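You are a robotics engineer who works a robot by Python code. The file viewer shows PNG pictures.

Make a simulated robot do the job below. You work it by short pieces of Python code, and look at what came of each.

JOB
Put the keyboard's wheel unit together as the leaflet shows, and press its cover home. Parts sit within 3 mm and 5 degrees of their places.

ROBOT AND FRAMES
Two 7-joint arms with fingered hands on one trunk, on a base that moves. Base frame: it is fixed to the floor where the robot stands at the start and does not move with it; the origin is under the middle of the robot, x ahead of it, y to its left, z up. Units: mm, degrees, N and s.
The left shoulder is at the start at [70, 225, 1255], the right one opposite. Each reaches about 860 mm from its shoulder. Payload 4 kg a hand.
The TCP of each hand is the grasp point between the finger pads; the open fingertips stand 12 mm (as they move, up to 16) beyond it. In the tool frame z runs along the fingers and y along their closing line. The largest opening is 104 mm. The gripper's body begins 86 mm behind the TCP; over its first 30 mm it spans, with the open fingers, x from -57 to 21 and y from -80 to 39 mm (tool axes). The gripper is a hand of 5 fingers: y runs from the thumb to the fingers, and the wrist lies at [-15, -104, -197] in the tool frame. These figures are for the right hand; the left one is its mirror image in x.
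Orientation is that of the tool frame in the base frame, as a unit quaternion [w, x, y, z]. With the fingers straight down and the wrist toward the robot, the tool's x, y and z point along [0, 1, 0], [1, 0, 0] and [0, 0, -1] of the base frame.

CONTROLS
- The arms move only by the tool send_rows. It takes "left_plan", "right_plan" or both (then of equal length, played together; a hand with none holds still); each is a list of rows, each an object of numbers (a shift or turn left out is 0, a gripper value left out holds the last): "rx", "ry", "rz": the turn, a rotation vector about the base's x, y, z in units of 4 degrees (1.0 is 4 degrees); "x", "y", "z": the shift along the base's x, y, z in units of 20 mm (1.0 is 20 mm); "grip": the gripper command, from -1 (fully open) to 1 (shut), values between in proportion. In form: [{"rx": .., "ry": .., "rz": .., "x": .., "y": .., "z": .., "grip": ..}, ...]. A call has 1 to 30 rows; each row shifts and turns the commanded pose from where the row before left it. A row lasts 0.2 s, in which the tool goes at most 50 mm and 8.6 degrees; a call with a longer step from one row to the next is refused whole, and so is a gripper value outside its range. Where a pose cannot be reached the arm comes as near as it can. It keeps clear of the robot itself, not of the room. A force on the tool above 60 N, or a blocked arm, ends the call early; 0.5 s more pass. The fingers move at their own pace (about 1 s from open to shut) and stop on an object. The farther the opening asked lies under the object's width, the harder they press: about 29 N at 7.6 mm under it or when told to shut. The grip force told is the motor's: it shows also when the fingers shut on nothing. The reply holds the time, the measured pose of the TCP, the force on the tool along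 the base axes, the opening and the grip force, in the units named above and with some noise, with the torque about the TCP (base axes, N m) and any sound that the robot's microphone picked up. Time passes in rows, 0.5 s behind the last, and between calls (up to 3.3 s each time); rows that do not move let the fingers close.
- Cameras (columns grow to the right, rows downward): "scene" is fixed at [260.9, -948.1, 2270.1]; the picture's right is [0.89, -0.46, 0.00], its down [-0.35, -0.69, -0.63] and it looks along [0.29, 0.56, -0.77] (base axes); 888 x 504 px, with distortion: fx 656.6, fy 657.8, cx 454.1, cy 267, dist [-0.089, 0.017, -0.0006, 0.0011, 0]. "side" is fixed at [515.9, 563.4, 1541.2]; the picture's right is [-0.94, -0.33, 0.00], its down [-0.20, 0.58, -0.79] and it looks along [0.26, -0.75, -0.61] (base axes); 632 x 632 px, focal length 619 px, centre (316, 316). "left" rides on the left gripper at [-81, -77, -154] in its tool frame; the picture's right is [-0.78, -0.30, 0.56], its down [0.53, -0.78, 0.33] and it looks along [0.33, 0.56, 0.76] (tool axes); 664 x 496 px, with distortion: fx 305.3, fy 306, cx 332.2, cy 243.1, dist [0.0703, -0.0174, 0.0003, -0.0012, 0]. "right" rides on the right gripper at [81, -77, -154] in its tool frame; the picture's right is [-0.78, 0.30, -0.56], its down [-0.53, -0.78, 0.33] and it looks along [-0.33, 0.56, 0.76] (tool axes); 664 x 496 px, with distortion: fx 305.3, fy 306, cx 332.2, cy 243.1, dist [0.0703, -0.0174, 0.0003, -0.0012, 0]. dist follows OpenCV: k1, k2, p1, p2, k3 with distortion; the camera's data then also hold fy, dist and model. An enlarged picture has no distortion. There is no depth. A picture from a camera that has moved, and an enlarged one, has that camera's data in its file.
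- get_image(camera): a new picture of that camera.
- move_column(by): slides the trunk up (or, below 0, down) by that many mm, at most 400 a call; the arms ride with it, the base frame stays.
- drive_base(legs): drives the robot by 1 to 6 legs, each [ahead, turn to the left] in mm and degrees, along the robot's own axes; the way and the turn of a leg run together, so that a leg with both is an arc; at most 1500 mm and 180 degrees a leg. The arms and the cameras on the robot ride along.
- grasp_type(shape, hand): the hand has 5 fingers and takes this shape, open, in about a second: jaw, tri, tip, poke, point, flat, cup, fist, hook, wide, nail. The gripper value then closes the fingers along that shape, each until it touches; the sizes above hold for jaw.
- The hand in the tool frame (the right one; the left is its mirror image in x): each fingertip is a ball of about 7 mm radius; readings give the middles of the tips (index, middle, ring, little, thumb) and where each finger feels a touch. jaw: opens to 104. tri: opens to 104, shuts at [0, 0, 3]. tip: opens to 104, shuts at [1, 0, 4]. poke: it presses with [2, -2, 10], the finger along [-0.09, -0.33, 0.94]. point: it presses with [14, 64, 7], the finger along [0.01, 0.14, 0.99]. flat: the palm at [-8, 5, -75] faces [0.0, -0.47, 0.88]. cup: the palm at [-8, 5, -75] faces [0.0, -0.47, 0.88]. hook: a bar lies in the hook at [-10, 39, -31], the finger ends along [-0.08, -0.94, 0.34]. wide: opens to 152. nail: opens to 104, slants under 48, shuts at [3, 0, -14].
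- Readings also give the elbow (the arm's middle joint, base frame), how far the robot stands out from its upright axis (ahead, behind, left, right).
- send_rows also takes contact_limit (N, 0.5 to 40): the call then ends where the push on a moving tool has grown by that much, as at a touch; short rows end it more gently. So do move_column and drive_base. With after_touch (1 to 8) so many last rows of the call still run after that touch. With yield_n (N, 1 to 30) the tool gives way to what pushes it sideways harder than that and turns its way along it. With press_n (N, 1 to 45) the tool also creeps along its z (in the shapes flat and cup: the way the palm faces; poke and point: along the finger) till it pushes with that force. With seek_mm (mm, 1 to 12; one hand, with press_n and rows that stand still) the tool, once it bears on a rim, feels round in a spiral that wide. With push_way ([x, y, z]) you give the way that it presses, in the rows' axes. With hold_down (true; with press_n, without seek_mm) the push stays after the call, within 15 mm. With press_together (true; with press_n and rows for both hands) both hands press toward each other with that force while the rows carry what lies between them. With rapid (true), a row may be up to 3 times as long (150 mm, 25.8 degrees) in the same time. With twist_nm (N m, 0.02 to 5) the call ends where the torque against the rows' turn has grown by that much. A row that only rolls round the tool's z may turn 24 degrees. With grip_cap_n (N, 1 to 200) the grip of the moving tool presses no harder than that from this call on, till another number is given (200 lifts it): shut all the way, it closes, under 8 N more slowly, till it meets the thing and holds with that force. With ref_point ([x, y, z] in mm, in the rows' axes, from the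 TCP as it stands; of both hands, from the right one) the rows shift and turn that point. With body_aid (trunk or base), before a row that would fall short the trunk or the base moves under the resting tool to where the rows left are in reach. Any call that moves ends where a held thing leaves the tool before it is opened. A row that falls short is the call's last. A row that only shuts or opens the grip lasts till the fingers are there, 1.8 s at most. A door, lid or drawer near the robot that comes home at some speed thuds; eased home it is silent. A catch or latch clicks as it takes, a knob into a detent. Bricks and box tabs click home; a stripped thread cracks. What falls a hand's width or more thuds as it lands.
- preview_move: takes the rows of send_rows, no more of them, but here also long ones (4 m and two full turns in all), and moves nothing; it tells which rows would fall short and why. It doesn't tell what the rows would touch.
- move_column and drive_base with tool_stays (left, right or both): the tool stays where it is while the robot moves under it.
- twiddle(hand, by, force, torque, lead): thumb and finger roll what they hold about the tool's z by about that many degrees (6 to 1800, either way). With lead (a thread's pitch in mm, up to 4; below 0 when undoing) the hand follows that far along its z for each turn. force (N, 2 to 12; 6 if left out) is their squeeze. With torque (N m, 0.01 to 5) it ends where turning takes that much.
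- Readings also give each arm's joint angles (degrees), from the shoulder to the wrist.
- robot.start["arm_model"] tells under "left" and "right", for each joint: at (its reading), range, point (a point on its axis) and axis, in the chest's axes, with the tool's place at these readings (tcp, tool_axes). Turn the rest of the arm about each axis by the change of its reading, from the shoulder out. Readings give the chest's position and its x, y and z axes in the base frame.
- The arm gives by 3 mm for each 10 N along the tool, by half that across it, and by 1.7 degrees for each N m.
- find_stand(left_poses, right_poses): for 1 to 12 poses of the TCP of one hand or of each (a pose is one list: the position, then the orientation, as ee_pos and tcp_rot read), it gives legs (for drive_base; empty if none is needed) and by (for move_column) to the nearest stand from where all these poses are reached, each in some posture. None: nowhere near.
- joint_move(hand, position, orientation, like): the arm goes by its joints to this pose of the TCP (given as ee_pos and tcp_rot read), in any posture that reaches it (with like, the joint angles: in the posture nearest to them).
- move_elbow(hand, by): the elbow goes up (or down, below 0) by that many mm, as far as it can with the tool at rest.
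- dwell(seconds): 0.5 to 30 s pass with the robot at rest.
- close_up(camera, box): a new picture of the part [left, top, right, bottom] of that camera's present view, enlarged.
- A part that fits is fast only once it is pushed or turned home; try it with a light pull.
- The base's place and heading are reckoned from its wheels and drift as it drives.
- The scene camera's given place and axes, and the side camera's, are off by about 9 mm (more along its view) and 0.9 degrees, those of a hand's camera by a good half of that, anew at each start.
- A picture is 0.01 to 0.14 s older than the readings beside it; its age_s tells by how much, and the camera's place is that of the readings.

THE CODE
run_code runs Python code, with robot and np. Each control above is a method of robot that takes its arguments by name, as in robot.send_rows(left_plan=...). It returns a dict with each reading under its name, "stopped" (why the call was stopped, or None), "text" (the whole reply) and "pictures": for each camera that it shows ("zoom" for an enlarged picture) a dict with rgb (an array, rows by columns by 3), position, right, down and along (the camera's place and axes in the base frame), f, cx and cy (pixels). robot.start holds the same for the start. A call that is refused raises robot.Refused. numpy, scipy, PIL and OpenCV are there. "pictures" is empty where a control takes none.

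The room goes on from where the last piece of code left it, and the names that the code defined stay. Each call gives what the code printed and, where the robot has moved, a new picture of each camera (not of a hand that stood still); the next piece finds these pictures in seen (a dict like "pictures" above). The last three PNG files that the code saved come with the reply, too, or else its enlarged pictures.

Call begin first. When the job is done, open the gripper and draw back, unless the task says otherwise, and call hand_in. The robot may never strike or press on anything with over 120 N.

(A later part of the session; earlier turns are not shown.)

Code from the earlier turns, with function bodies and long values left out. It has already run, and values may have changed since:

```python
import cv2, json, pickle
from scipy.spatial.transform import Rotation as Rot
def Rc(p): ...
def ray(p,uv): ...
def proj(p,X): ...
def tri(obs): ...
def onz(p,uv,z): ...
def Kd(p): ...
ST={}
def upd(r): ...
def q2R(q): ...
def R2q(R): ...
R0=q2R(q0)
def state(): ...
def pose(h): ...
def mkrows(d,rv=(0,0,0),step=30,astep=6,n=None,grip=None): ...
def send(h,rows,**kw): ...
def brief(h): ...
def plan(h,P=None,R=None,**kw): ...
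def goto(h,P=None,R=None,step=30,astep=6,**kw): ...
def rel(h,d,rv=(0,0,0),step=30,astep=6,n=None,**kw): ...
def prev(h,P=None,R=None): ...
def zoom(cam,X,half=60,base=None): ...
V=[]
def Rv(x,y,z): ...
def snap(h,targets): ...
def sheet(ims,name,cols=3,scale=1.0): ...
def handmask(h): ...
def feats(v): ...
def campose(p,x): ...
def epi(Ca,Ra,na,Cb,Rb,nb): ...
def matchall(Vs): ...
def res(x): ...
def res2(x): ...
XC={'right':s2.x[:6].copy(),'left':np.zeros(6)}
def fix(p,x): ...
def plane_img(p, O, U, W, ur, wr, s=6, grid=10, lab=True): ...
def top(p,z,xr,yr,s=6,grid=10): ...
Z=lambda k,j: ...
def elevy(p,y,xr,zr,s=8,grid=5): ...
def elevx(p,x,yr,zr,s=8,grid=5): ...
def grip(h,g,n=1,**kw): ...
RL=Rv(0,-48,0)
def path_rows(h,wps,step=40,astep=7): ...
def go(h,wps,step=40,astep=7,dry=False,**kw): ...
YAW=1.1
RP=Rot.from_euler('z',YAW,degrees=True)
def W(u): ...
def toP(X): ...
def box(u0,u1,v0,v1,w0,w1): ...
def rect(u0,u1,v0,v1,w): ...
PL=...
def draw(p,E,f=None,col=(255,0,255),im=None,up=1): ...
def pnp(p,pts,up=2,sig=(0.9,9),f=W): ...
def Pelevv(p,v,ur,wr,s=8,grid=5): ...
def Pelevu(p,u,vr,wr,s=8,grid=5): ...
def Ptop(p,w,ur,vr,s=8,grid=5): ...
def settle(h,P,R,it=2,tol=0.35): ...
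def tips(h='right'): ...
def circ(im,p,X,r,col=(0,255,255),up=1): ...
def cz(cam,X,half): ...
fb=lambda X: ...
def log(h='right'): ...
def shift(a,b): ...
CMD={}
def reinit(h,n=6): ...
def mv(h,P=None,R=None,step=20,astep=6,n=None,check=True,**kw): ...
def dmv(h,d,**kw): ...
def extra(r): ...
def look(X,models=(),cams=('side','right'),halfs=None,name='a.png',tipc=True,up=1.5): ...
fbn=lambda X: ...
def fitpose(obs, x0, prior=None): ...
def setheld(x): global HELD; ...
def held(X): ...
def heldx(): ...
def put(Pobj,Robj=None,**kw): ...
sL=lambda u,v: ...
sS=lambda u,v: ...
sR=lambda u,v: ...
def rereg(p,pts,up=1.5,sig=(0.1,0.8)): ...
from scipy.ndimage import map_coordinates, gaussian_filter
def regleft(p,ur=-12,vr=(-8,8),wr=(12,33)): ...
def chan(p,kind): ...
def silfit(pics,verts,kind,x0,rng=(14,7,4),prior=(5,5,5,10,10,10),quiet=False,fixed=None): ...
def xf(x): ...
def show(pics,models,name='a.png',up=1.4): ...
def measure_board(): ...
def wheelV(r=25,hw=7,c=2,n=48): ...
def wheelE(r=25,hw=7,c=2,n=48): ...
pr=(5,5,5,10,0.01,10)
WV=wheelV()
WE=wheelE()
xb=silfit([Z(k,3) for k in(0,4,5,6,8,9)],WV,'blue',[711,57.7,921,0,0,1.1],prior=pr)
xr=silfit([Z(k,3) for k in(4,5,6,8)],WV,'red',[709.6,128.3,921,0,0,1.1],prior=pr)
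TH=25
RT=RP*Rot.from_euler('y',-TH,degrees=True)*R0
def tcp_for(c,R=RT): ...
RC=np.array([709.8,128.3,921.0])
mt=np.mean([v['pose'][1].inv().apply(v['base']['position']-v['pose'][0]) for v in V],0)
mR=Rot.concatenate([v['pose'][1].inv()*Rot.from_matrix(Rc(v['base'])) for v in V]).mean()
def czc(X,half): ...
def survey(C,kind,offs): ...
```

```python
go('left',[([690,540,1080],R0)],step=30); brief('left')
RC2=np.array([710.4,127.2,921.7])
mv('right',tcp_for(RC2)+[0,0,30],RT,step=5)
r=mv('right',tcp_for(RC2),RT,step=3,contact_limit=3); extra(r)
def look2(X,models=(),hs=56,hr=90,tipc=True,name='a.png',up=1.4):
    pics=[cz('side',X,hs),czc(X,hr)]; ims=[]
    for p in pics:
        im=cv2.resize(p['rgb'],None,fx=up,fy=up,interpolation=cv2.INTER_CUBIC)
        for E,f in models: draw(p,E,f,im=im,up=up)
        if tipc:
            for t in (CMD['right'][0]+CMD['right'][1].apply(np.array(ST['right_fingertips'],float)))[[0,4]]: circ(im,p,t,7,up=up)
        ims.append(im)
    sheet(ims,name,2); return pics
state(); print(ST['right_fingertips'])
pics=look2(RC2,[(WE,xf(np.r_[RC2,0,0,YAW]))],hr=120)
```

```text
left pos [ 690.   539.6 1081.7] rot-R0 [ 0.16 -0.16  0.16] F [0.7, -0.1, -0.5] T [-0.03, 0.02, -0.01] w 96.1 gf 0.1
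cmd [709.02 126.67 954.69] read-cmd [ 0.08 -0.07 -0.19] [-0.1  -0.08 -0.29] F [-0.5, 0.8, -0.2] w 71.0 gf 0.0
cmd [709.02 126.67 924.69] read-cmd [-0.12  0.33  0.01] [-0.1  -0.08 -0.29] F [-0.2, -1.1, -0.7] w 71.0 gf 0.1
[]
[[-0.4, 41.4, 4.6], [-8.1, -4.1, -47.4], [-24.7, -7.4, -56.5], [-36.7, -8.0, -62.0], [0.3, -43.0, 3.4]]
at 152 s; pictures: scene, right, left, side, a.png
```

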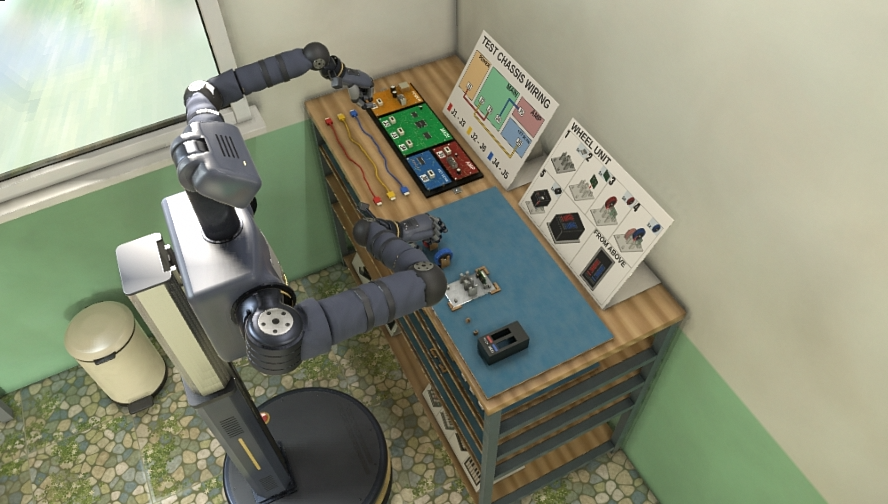

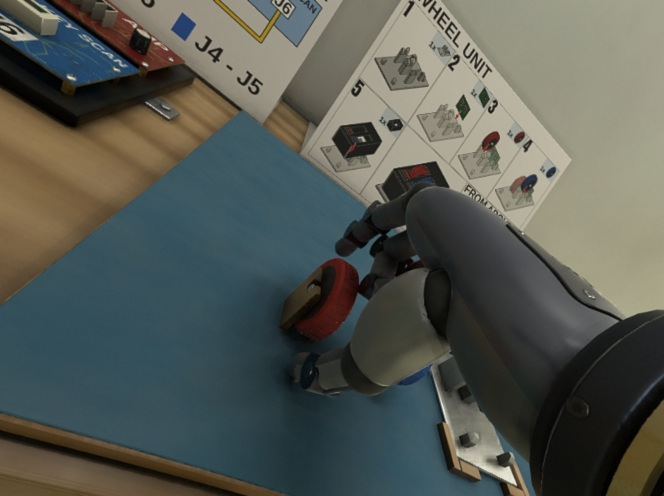

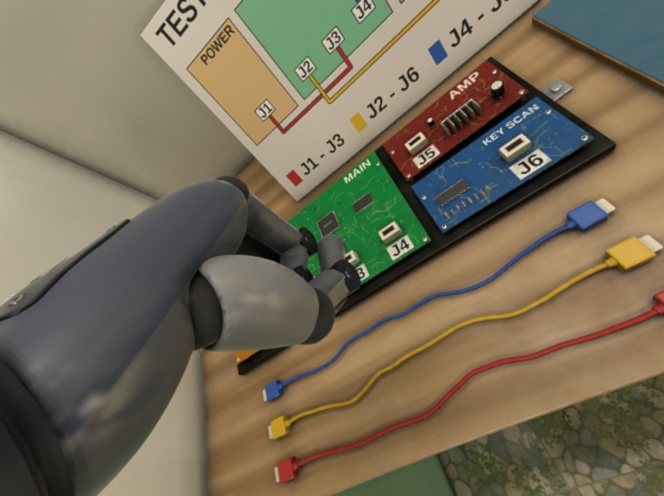

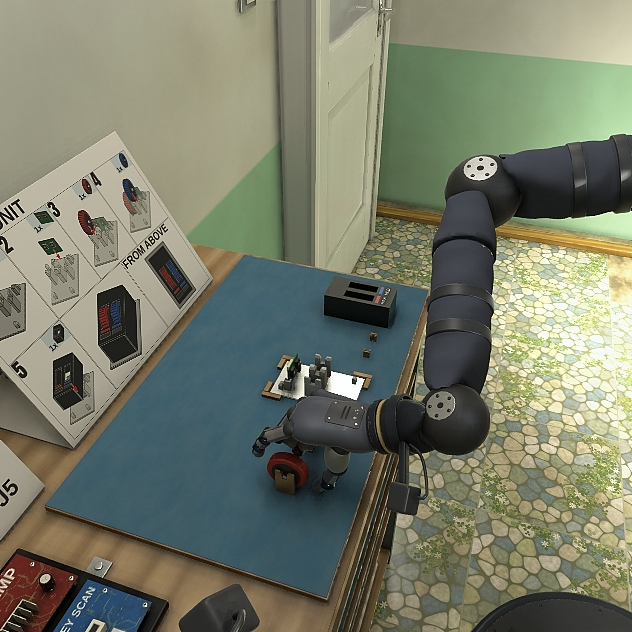

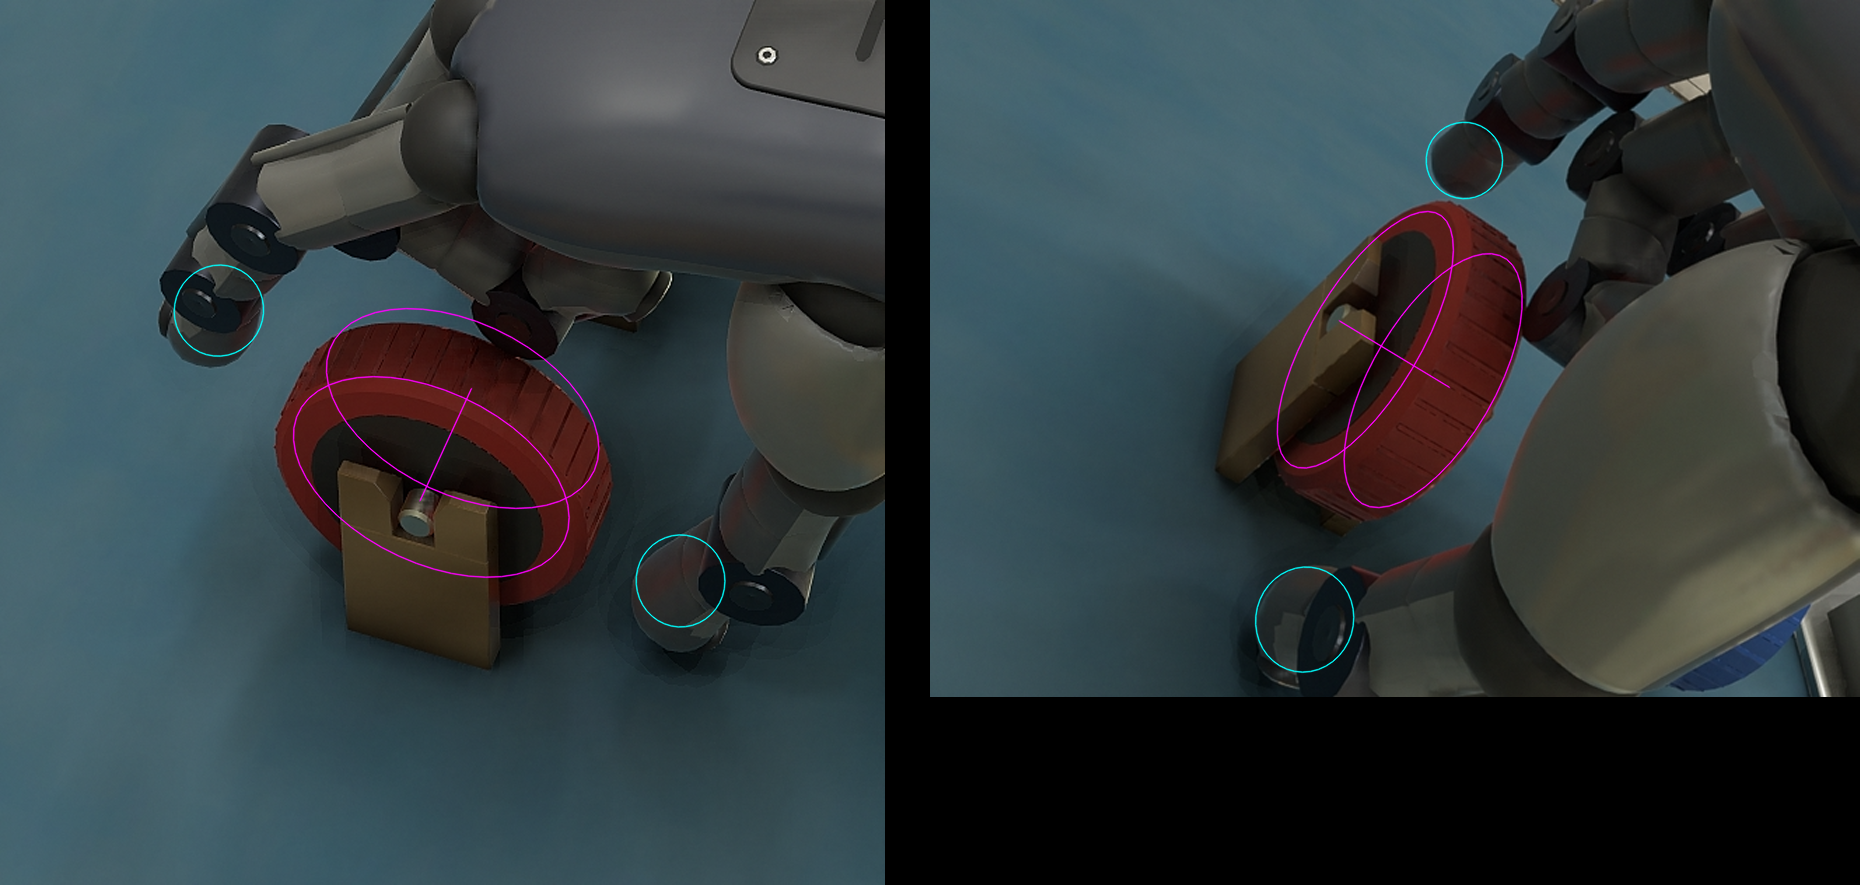

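```python
r=send('right',[dict(grip=-0.1)]+[dict(x=0.0)]*1); print(r['right_width'],r['right_fingertips'],r.get('right_touch'))
r=send('right',[dict(grip=1.0)]+[dict(x=0.0)]*5,grip_cap_n=9)
print(r['right_width'],r['right_grip_force'],r['right_fingertips'],r.get('right_touch'),r['right_mean force'])
r=upd(robot.dwell(seconds=1.5)); print(r['right_width'],r['right_grip_force'],r['right_fingertips'],r.get('right_touch'),r['right_mean force'])
pics=look2(RC2,[(WE,xf(np.r_[RC2,0,0,YAW]))],hr=120)
```

```text
57.5 [[0.3, 34.9, 4.1], [-8.1, -4.1, -47.4], [-24.7, -7.4, -56.5], [-36.7, -8.0, -62.0], [-0.4, -36.2, 3.3]] None
44.3 8.4 [[-0.4, 28.6, 3.8], [-8.5, -2.9, -57.8], [-24.8, -6.1, -65.3], [-36.5, -5.9, -69.7], [0.0, -31.0, 3.1]] [[0.5, 24.1, 4.6], None, None, None, [0.3, -26.1, 2.5]] [0.01, 0.19, -0.01]
44.3 8.9 [[-0.4, 28.6, 3.8], [-8.5, -2.9, -57.8], [-25.4, -4.8, -64.8], [-36.5, -5.9, -69.7], [0.0, -31.0, 3.1]] [[-0.4, 23.9, 3.6], None, None, None, [-0.2, -26.5, 3.1]] [0.41, -0.04, 0.05]
at 157 s; pictures: scene, right, side, a.png
```

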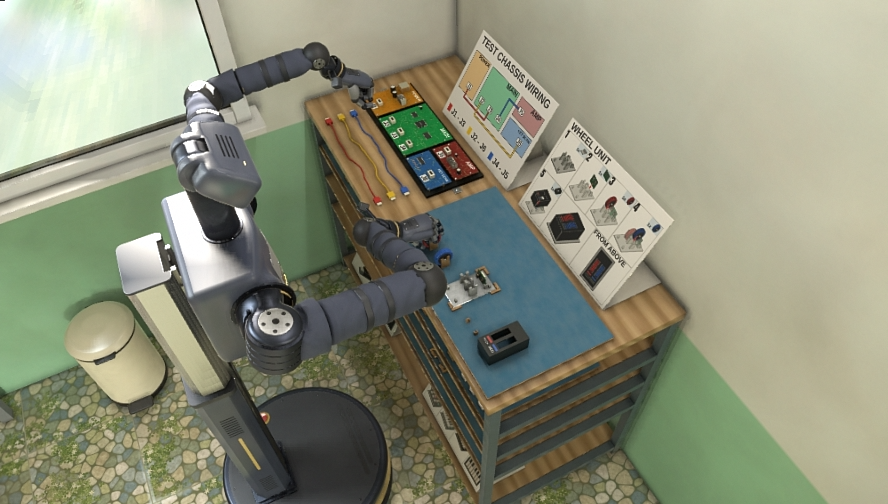

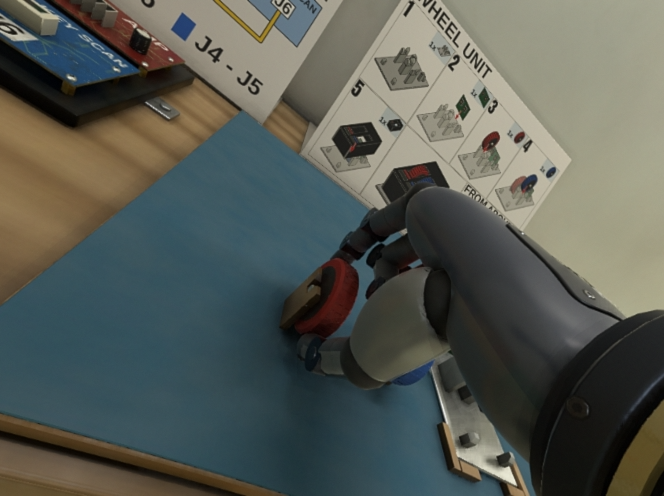

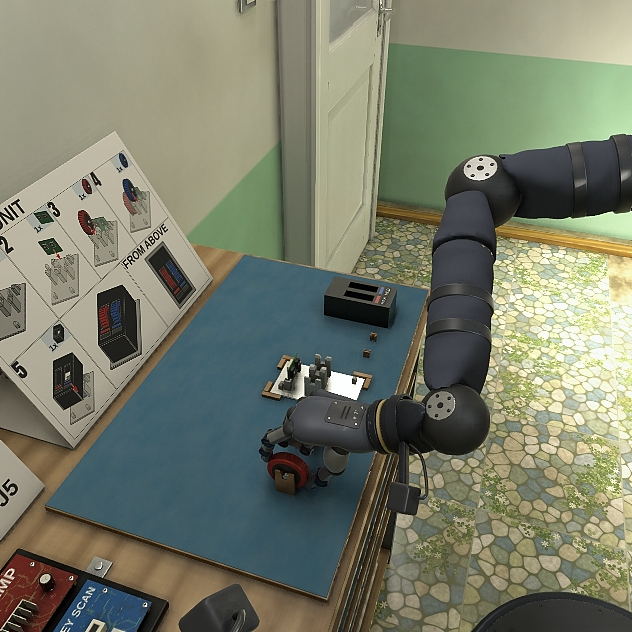

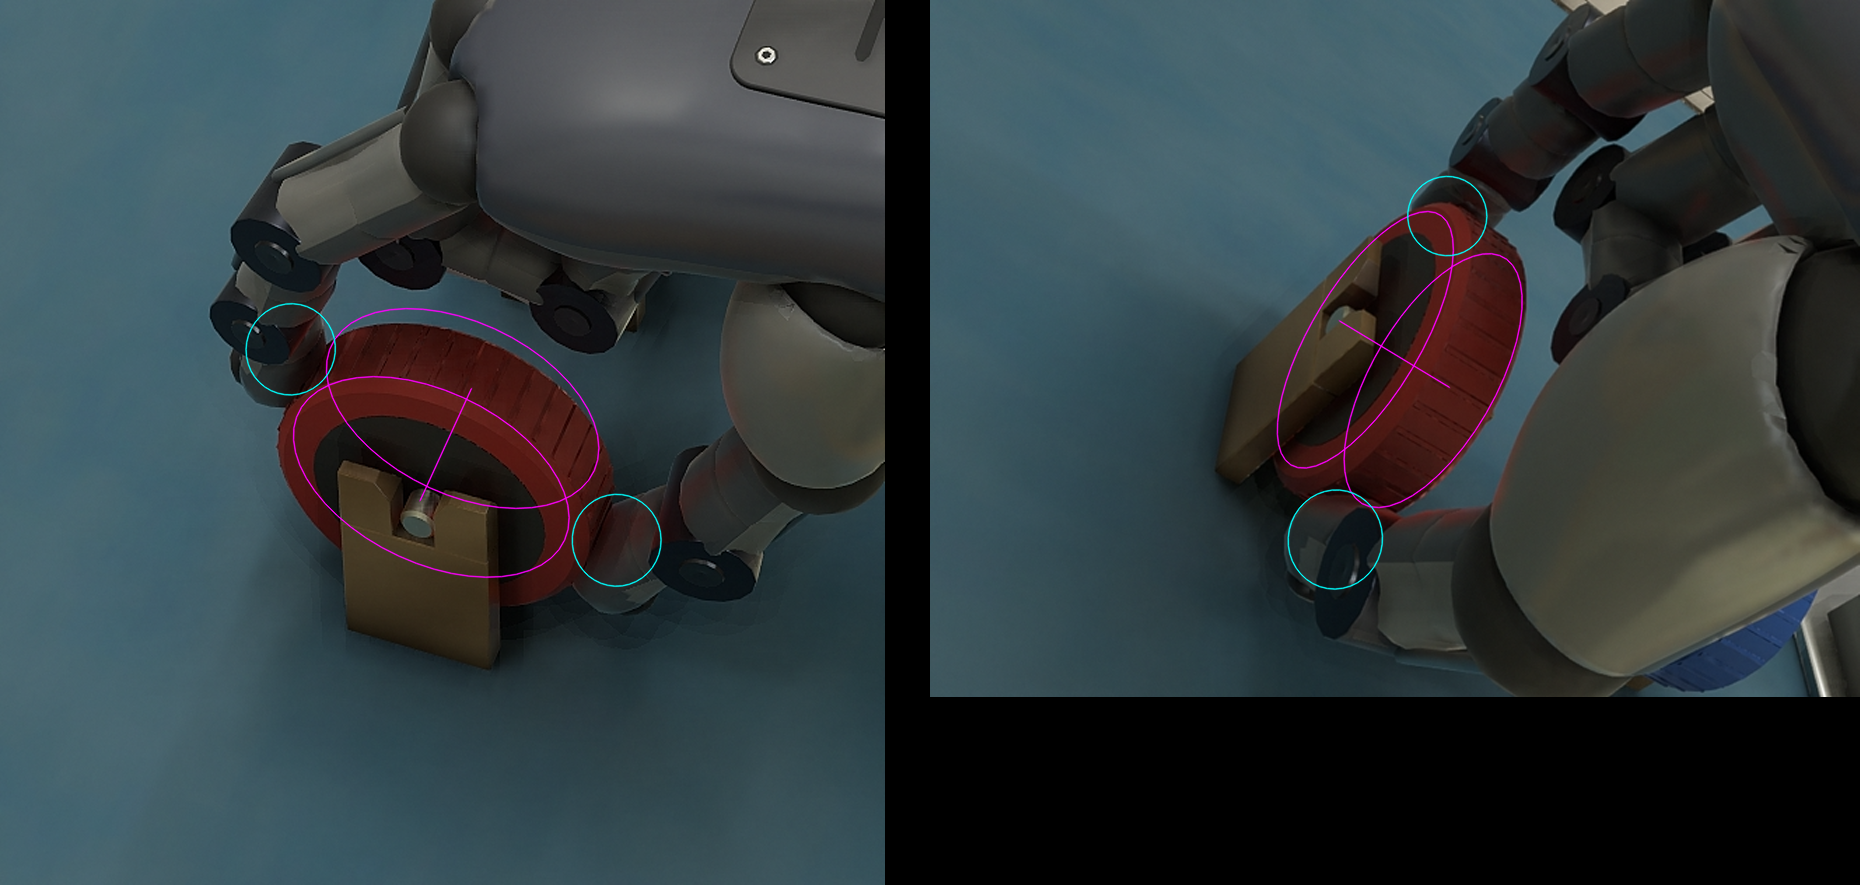

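```python
setheld(np.r_[RC2+RT.apply([0,-0.6,0]),0,0,YAW])
r=dmv('right',[0,0,20],step=2,contact_limit=4); extra(r)
r=dmv('right',[0,0,22],step=4); extra(r)
r=state(); print(r['right_mean force'],r['right_fingertips'])
pics=look2(held([0,0,0]),[(WE,held)],hr=100,tipc=False)
x=silfit([pics[1]],WV,'red',heldx(),prior=(1,1,1,10,0.01,10)); print(heldx())
```

```text
cmd [709.02 126.67 944.69] read-cmd [-0.02  0.93 -0.49] [-0.1  -0.08 -0.29] F [0.3, 0.3, 0.3] w 44.0 gf 8.3
['right_touch: [[0.2, 24.2, 3.3], -, -, -, [0.2, -26.5, 2.8]]']
cmd [709.02 126.67 966.69] read-cmd [-0.02  0.53  0.51] [-0.1  -0.08 -0.29] F [0.2, 0.5, 0.0] w 44.0 gf 9.8
['right_touch: [[0.5, 23.8, 3.9], -, -, -, [0.2, -26.1, 3.2]]']
[0.06, 0.07, 0.03] [[-0.4, 28.6, 3.8], [-8.5, -2.9, -57.8], [-25.4, -4.8, -64.8], [-37.5, -5.7, -70.4], [0.0, -31.0, 3.1]]
fit [704.57 130.02 967.85  -1.14   0.     1.01] in plate frame [-25.03 177.14  73.85] n [93] med 0.2256035277822463
[709.86 127.19 963.45   0.     0.     1.1 ]
at 162 s; pictures: scene, right, side, a.png
```

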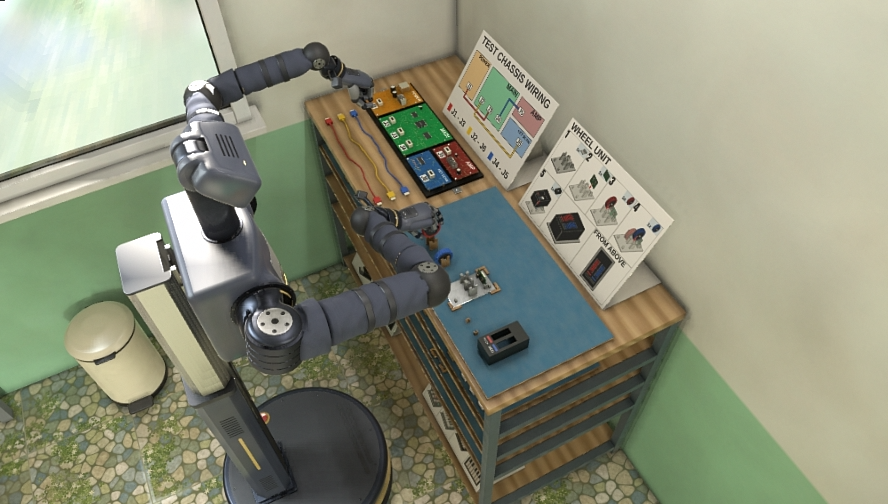

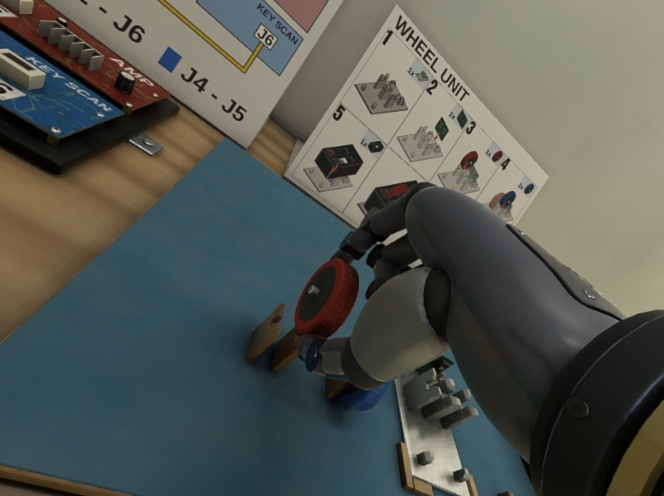

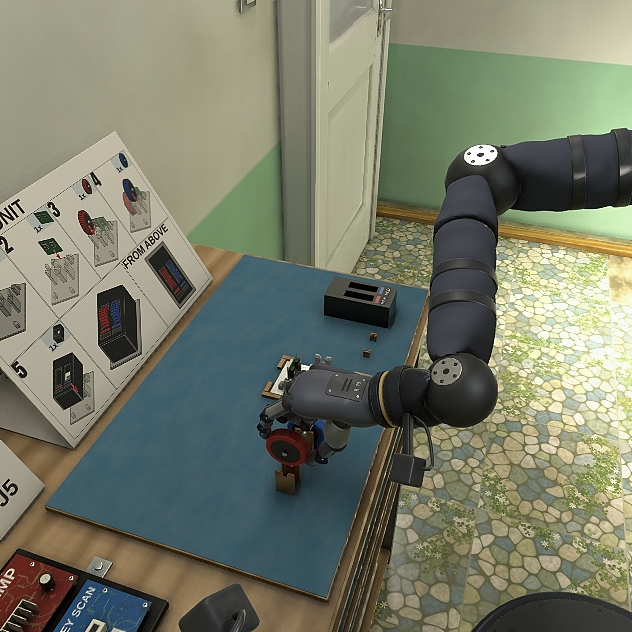

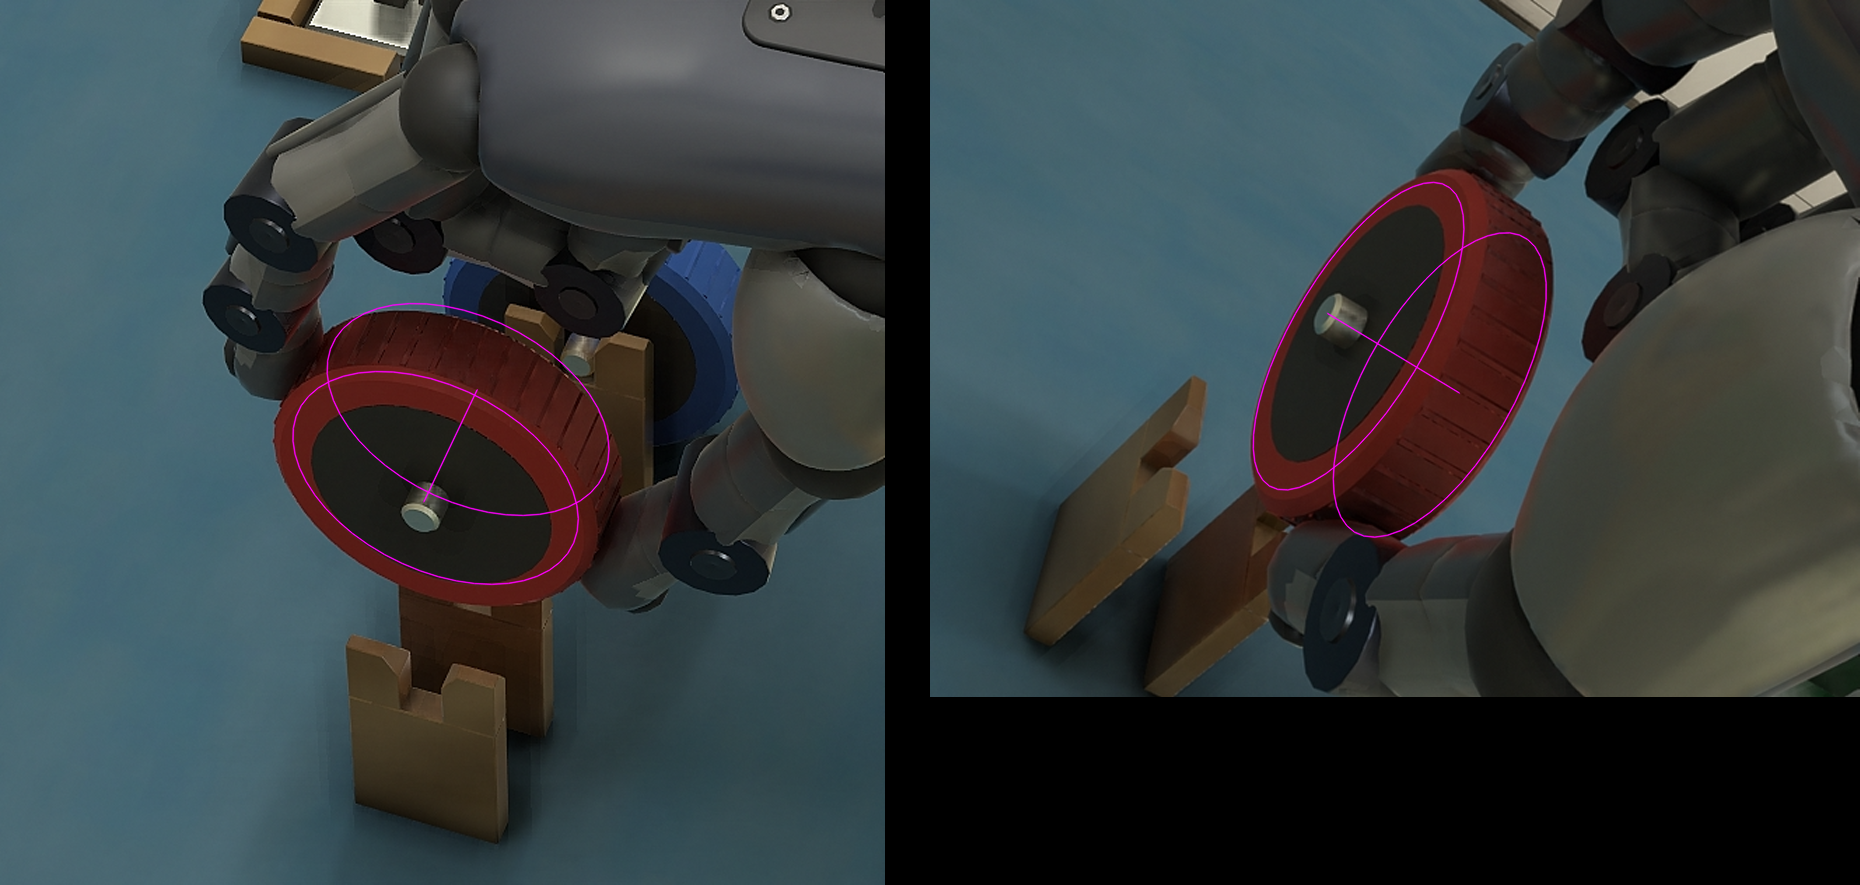

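```python
dmv('right',[0,0,30],step=10)
put(W([0.3,13.1,100]),step=20)
put(W([0.3,13.1,70]),step=8)
RL2=Rot.from_euler('z',-15,degrees=True)*RL
wps=[([700,330,1080],Rv(0,-10,0)),([700,240,1040],Rot.from_euler('z',-10,degrees=True)*Rv(0,-25,0)),([650,190,1000],Rot.from_euler('z',-15,degrees=True)*Rv(0,-40,0)),([625,150,965],RL2)]
go('left',wps,dry=True)
print(ST['right_elbow'],ST['right_touch'])
```

```text
cmd [709.02 126.67 996.69] read-cmd [ 0.48 -0.17 -0.49] [-0.1  -0.08 -0.29] F [0.5, 0.0, -0.2] w 44.0 gf 9.3
cmd [732.21 -34.01 997.24] read-cmd [ 0.69 -0.39  0.76] [-0.03  0.01 -0.19] F [-0.1, -0.1, -0.5] w 44.0 gf 8.3
cmd [732.21 -34.01 967.24] read-cmd [-0.81 -0.59  1.06] [ 0.06 -0.08 -0.26] F [0.7, -0.2, -0.6] w 44.0 gf 9.1
every row is in reach
[557.4, -321.8, 1254.1] [[-0.4, 23.8, 4.2], None, None, None, [0.6, -26.0, 3.0]]
at 166 s; pictures: scene, right, side
```

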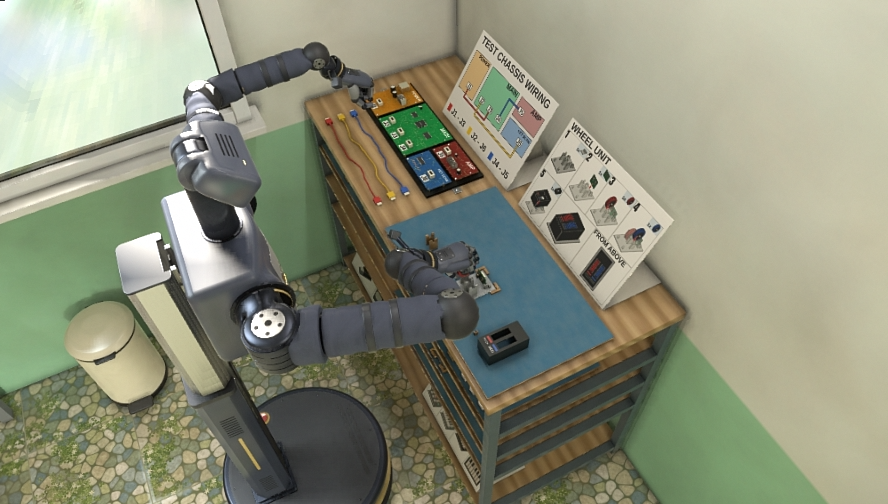

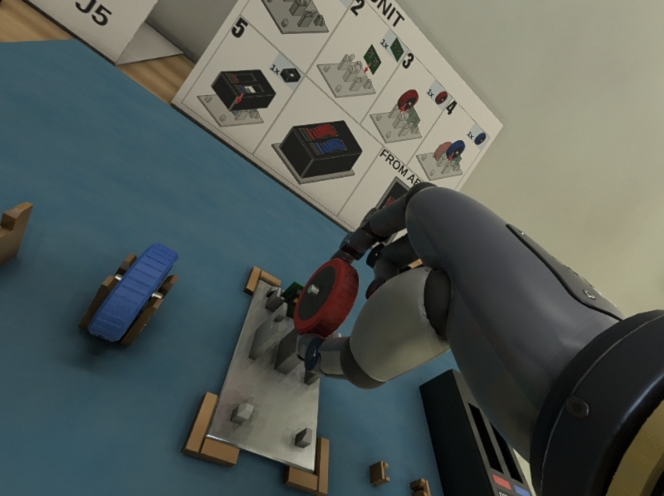

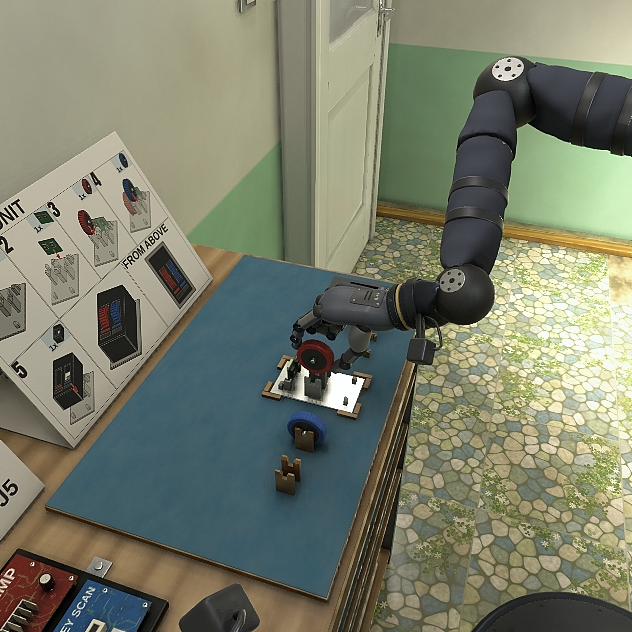

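```python
r=go('left',wps,step=30); brief('left'); print(ST['left_elbow'])
state()
X=W([0,8,40])
S_=cz('side',X,53); L_=cz('left',X,70); R_=czc(X,100)
show([S_,L_,R_],[(PL,W),(WE,held)])
```

```text
left pos [624.3 149.2 965.3] rot-R0 [ -6.44 -47.59 -14.05] F [1.2, -0.4, 0.9] T [0.03, -0.01, -0.02] w 96.1 gf 0.0
[325.5, 505.4, 1102.3]
at 171 s; pictures: scene, left, side, a.png
```

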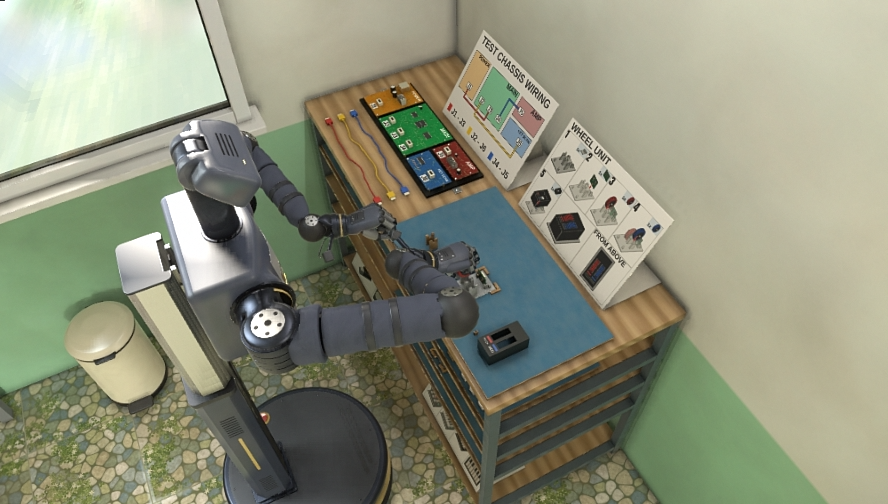

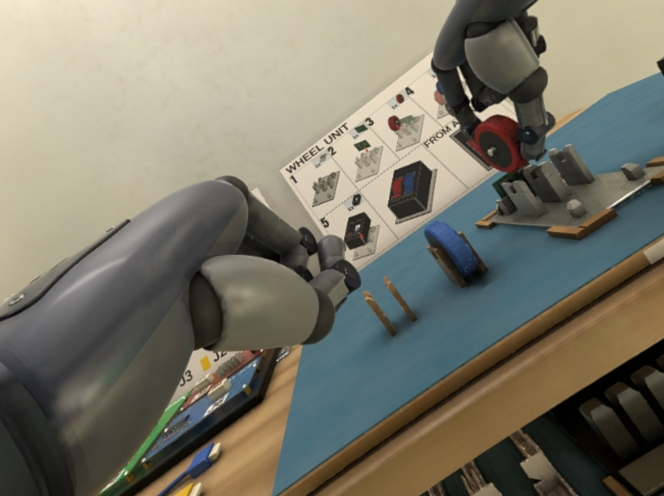

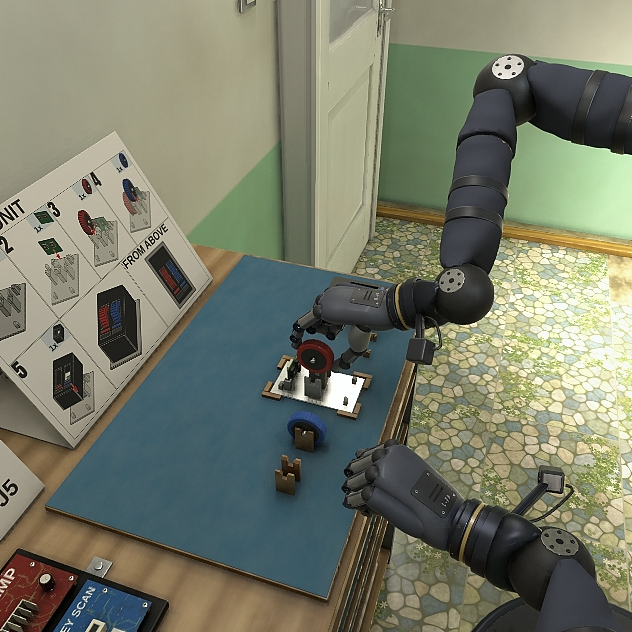

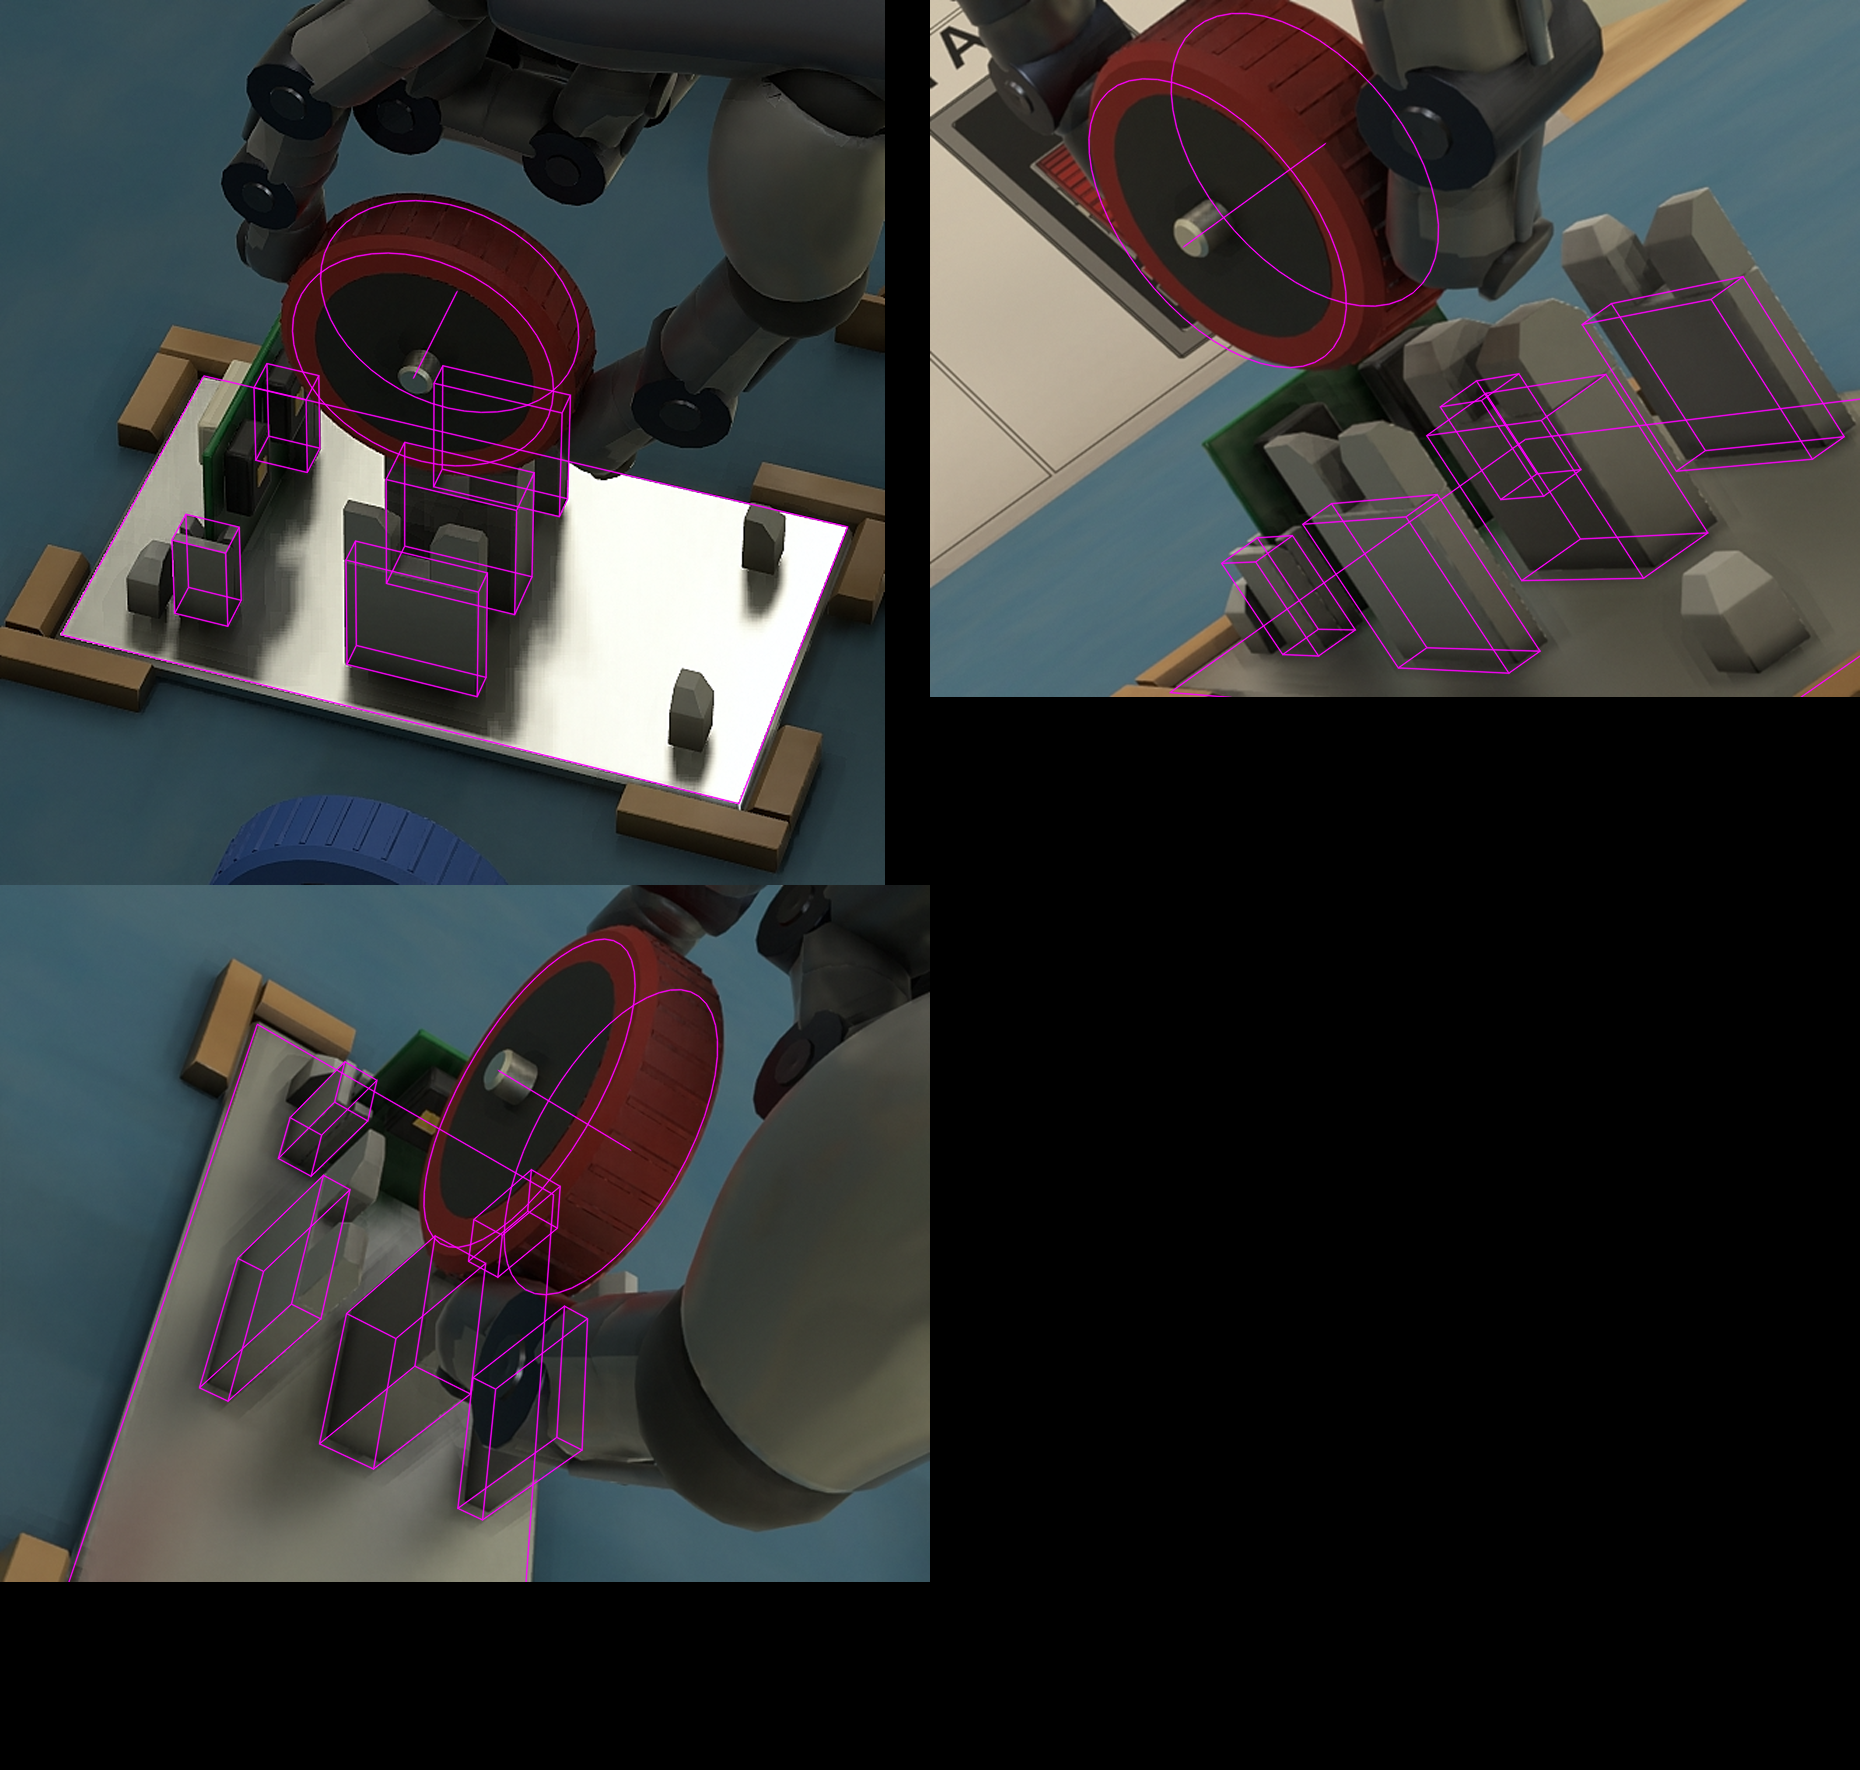

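```python
def seg(a,b): return (np.array(a,float),np.array(b,float))
EF=[]
for v0,v1 in ((21.2,26.1),(-5,5),(-26.1,-21.2)):
    EF+=[seg((-12,v0,0),(-12,v0,25)),seg((-12,v1,0),(-12,v1,25)),seg((-12,v0,0),(-12,v1,0)),seg((-12,v1,0),(12,v1,0))]
EF+=[seg((12.2,26.1,0),(12.2,26.1,36)),seg((45,24.1,0),(45,24.1,18)),seg((35,24.1,0),(45,24.1,0))]
for sg in(1,-1): EF+=[seg((-52.8,sg*19.5,0),(-52.8,sg*26.4,0)),seg((-52.8,sg*19.5,0),(-52.8,sg*19.5,8)),seg((-52.8,sg*26.4,0),(-52.8,sg*26.4,8))]
def regedge(p,E=None,rg=14):
    E=EF if E is None else E
    g=gaussian_filter(np.log(p['rgb'].astype(np.float32).mean(2)+10),0.9); gy,gx=np.gradient(g)
    P=[];N=[]
    for a,b in E:
        q=proj(p,W(np.array([a,b]))); L=np.linalg.norm(q[1]-q[0]); m=int(max(2,L//3)); t=(np.arange(m)+.5)/m
        P.append(q[0]+t[:,None]*(q[1]-q[0])); N.append(np.tile([(q[1]-q[0])[1]/L,-(q[1]-q[0])[0]/L],(m,1)))
    P=np.concatenate(P);N=np.concatenate(N)
    def sc(d):
        c=[P[:,1]+d[1],P[:,0]+d[0]]
        return np.minimum(np.abs(map_coordinates(gx,c,order=1)*N[:,0]+map_coordinates(gy,c,order=1)*N[:,1]),0.05).mean()
    best=max(((sc((dx,dy)),dx,dy) for dx in range(-rg,rg+1) for dy in range(-rg,rg+1)))
    best=max(((sc((best[1]+dx,best[2]+dy)),best[1]+dx,best[2]+dy) for dx in np.arange(-1,1.1,.25) for dy in np.arange(-1,1.1,.25)))
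    depth=(W([0,0,15])-p['position'])@p['along']; q=dict(p)
    q['position']=p['position']-(best[1]*p['right']+best[2]*p['down'])*depth/p['f']
    print('reg px',np.round(best,3),'mm',q['position']-p['position']); return q
WV=wheelV(25.3,7.2,2); WE=wheelE(25.3,7.2,2)
def measure_wheel(kind,X=None,ur=True):
    X=(held([0,0,0])+W([0,0,15]))/2 if X is None else X
    S_=regedge(cz('side',X,53),rg=4); L_=regedge(cz('left',X,80)); R_=regedge(czc(X,100),rg=7)
    x=silfit([S_,L_,R_] if ur else [S_,L_],WV,kind,heldx(),prior=(5,5,5,10,0.01,10)); print('pred',toP(heldx()[:3]),heldx()[3:])
    show([S_,L_,R_],[(EF,W),(WE,xf(x))]); return x
x=measure_wheel('red')
```

```text
reg px [0.04 0.   1.5 ] mm [ 0.08 -0.22  0.29]
reg px [ 0.03  6.5  -6.  ] mm [-0.17  1.91 -0.21]
reg px [ 0.04  3.   -3.75] mm [-0.49  0.06 -0.93]
fit [731.25 -32.29 964.71   0.07  -0.     1.98] in plate frame [-1.47 14.34 70.71] n [53, 52, 88] med 0.9300182347732813
pred [ 0.3 13.1 70. ] [0.  0.  1.1]
at 171 s; pictures: a.png
```

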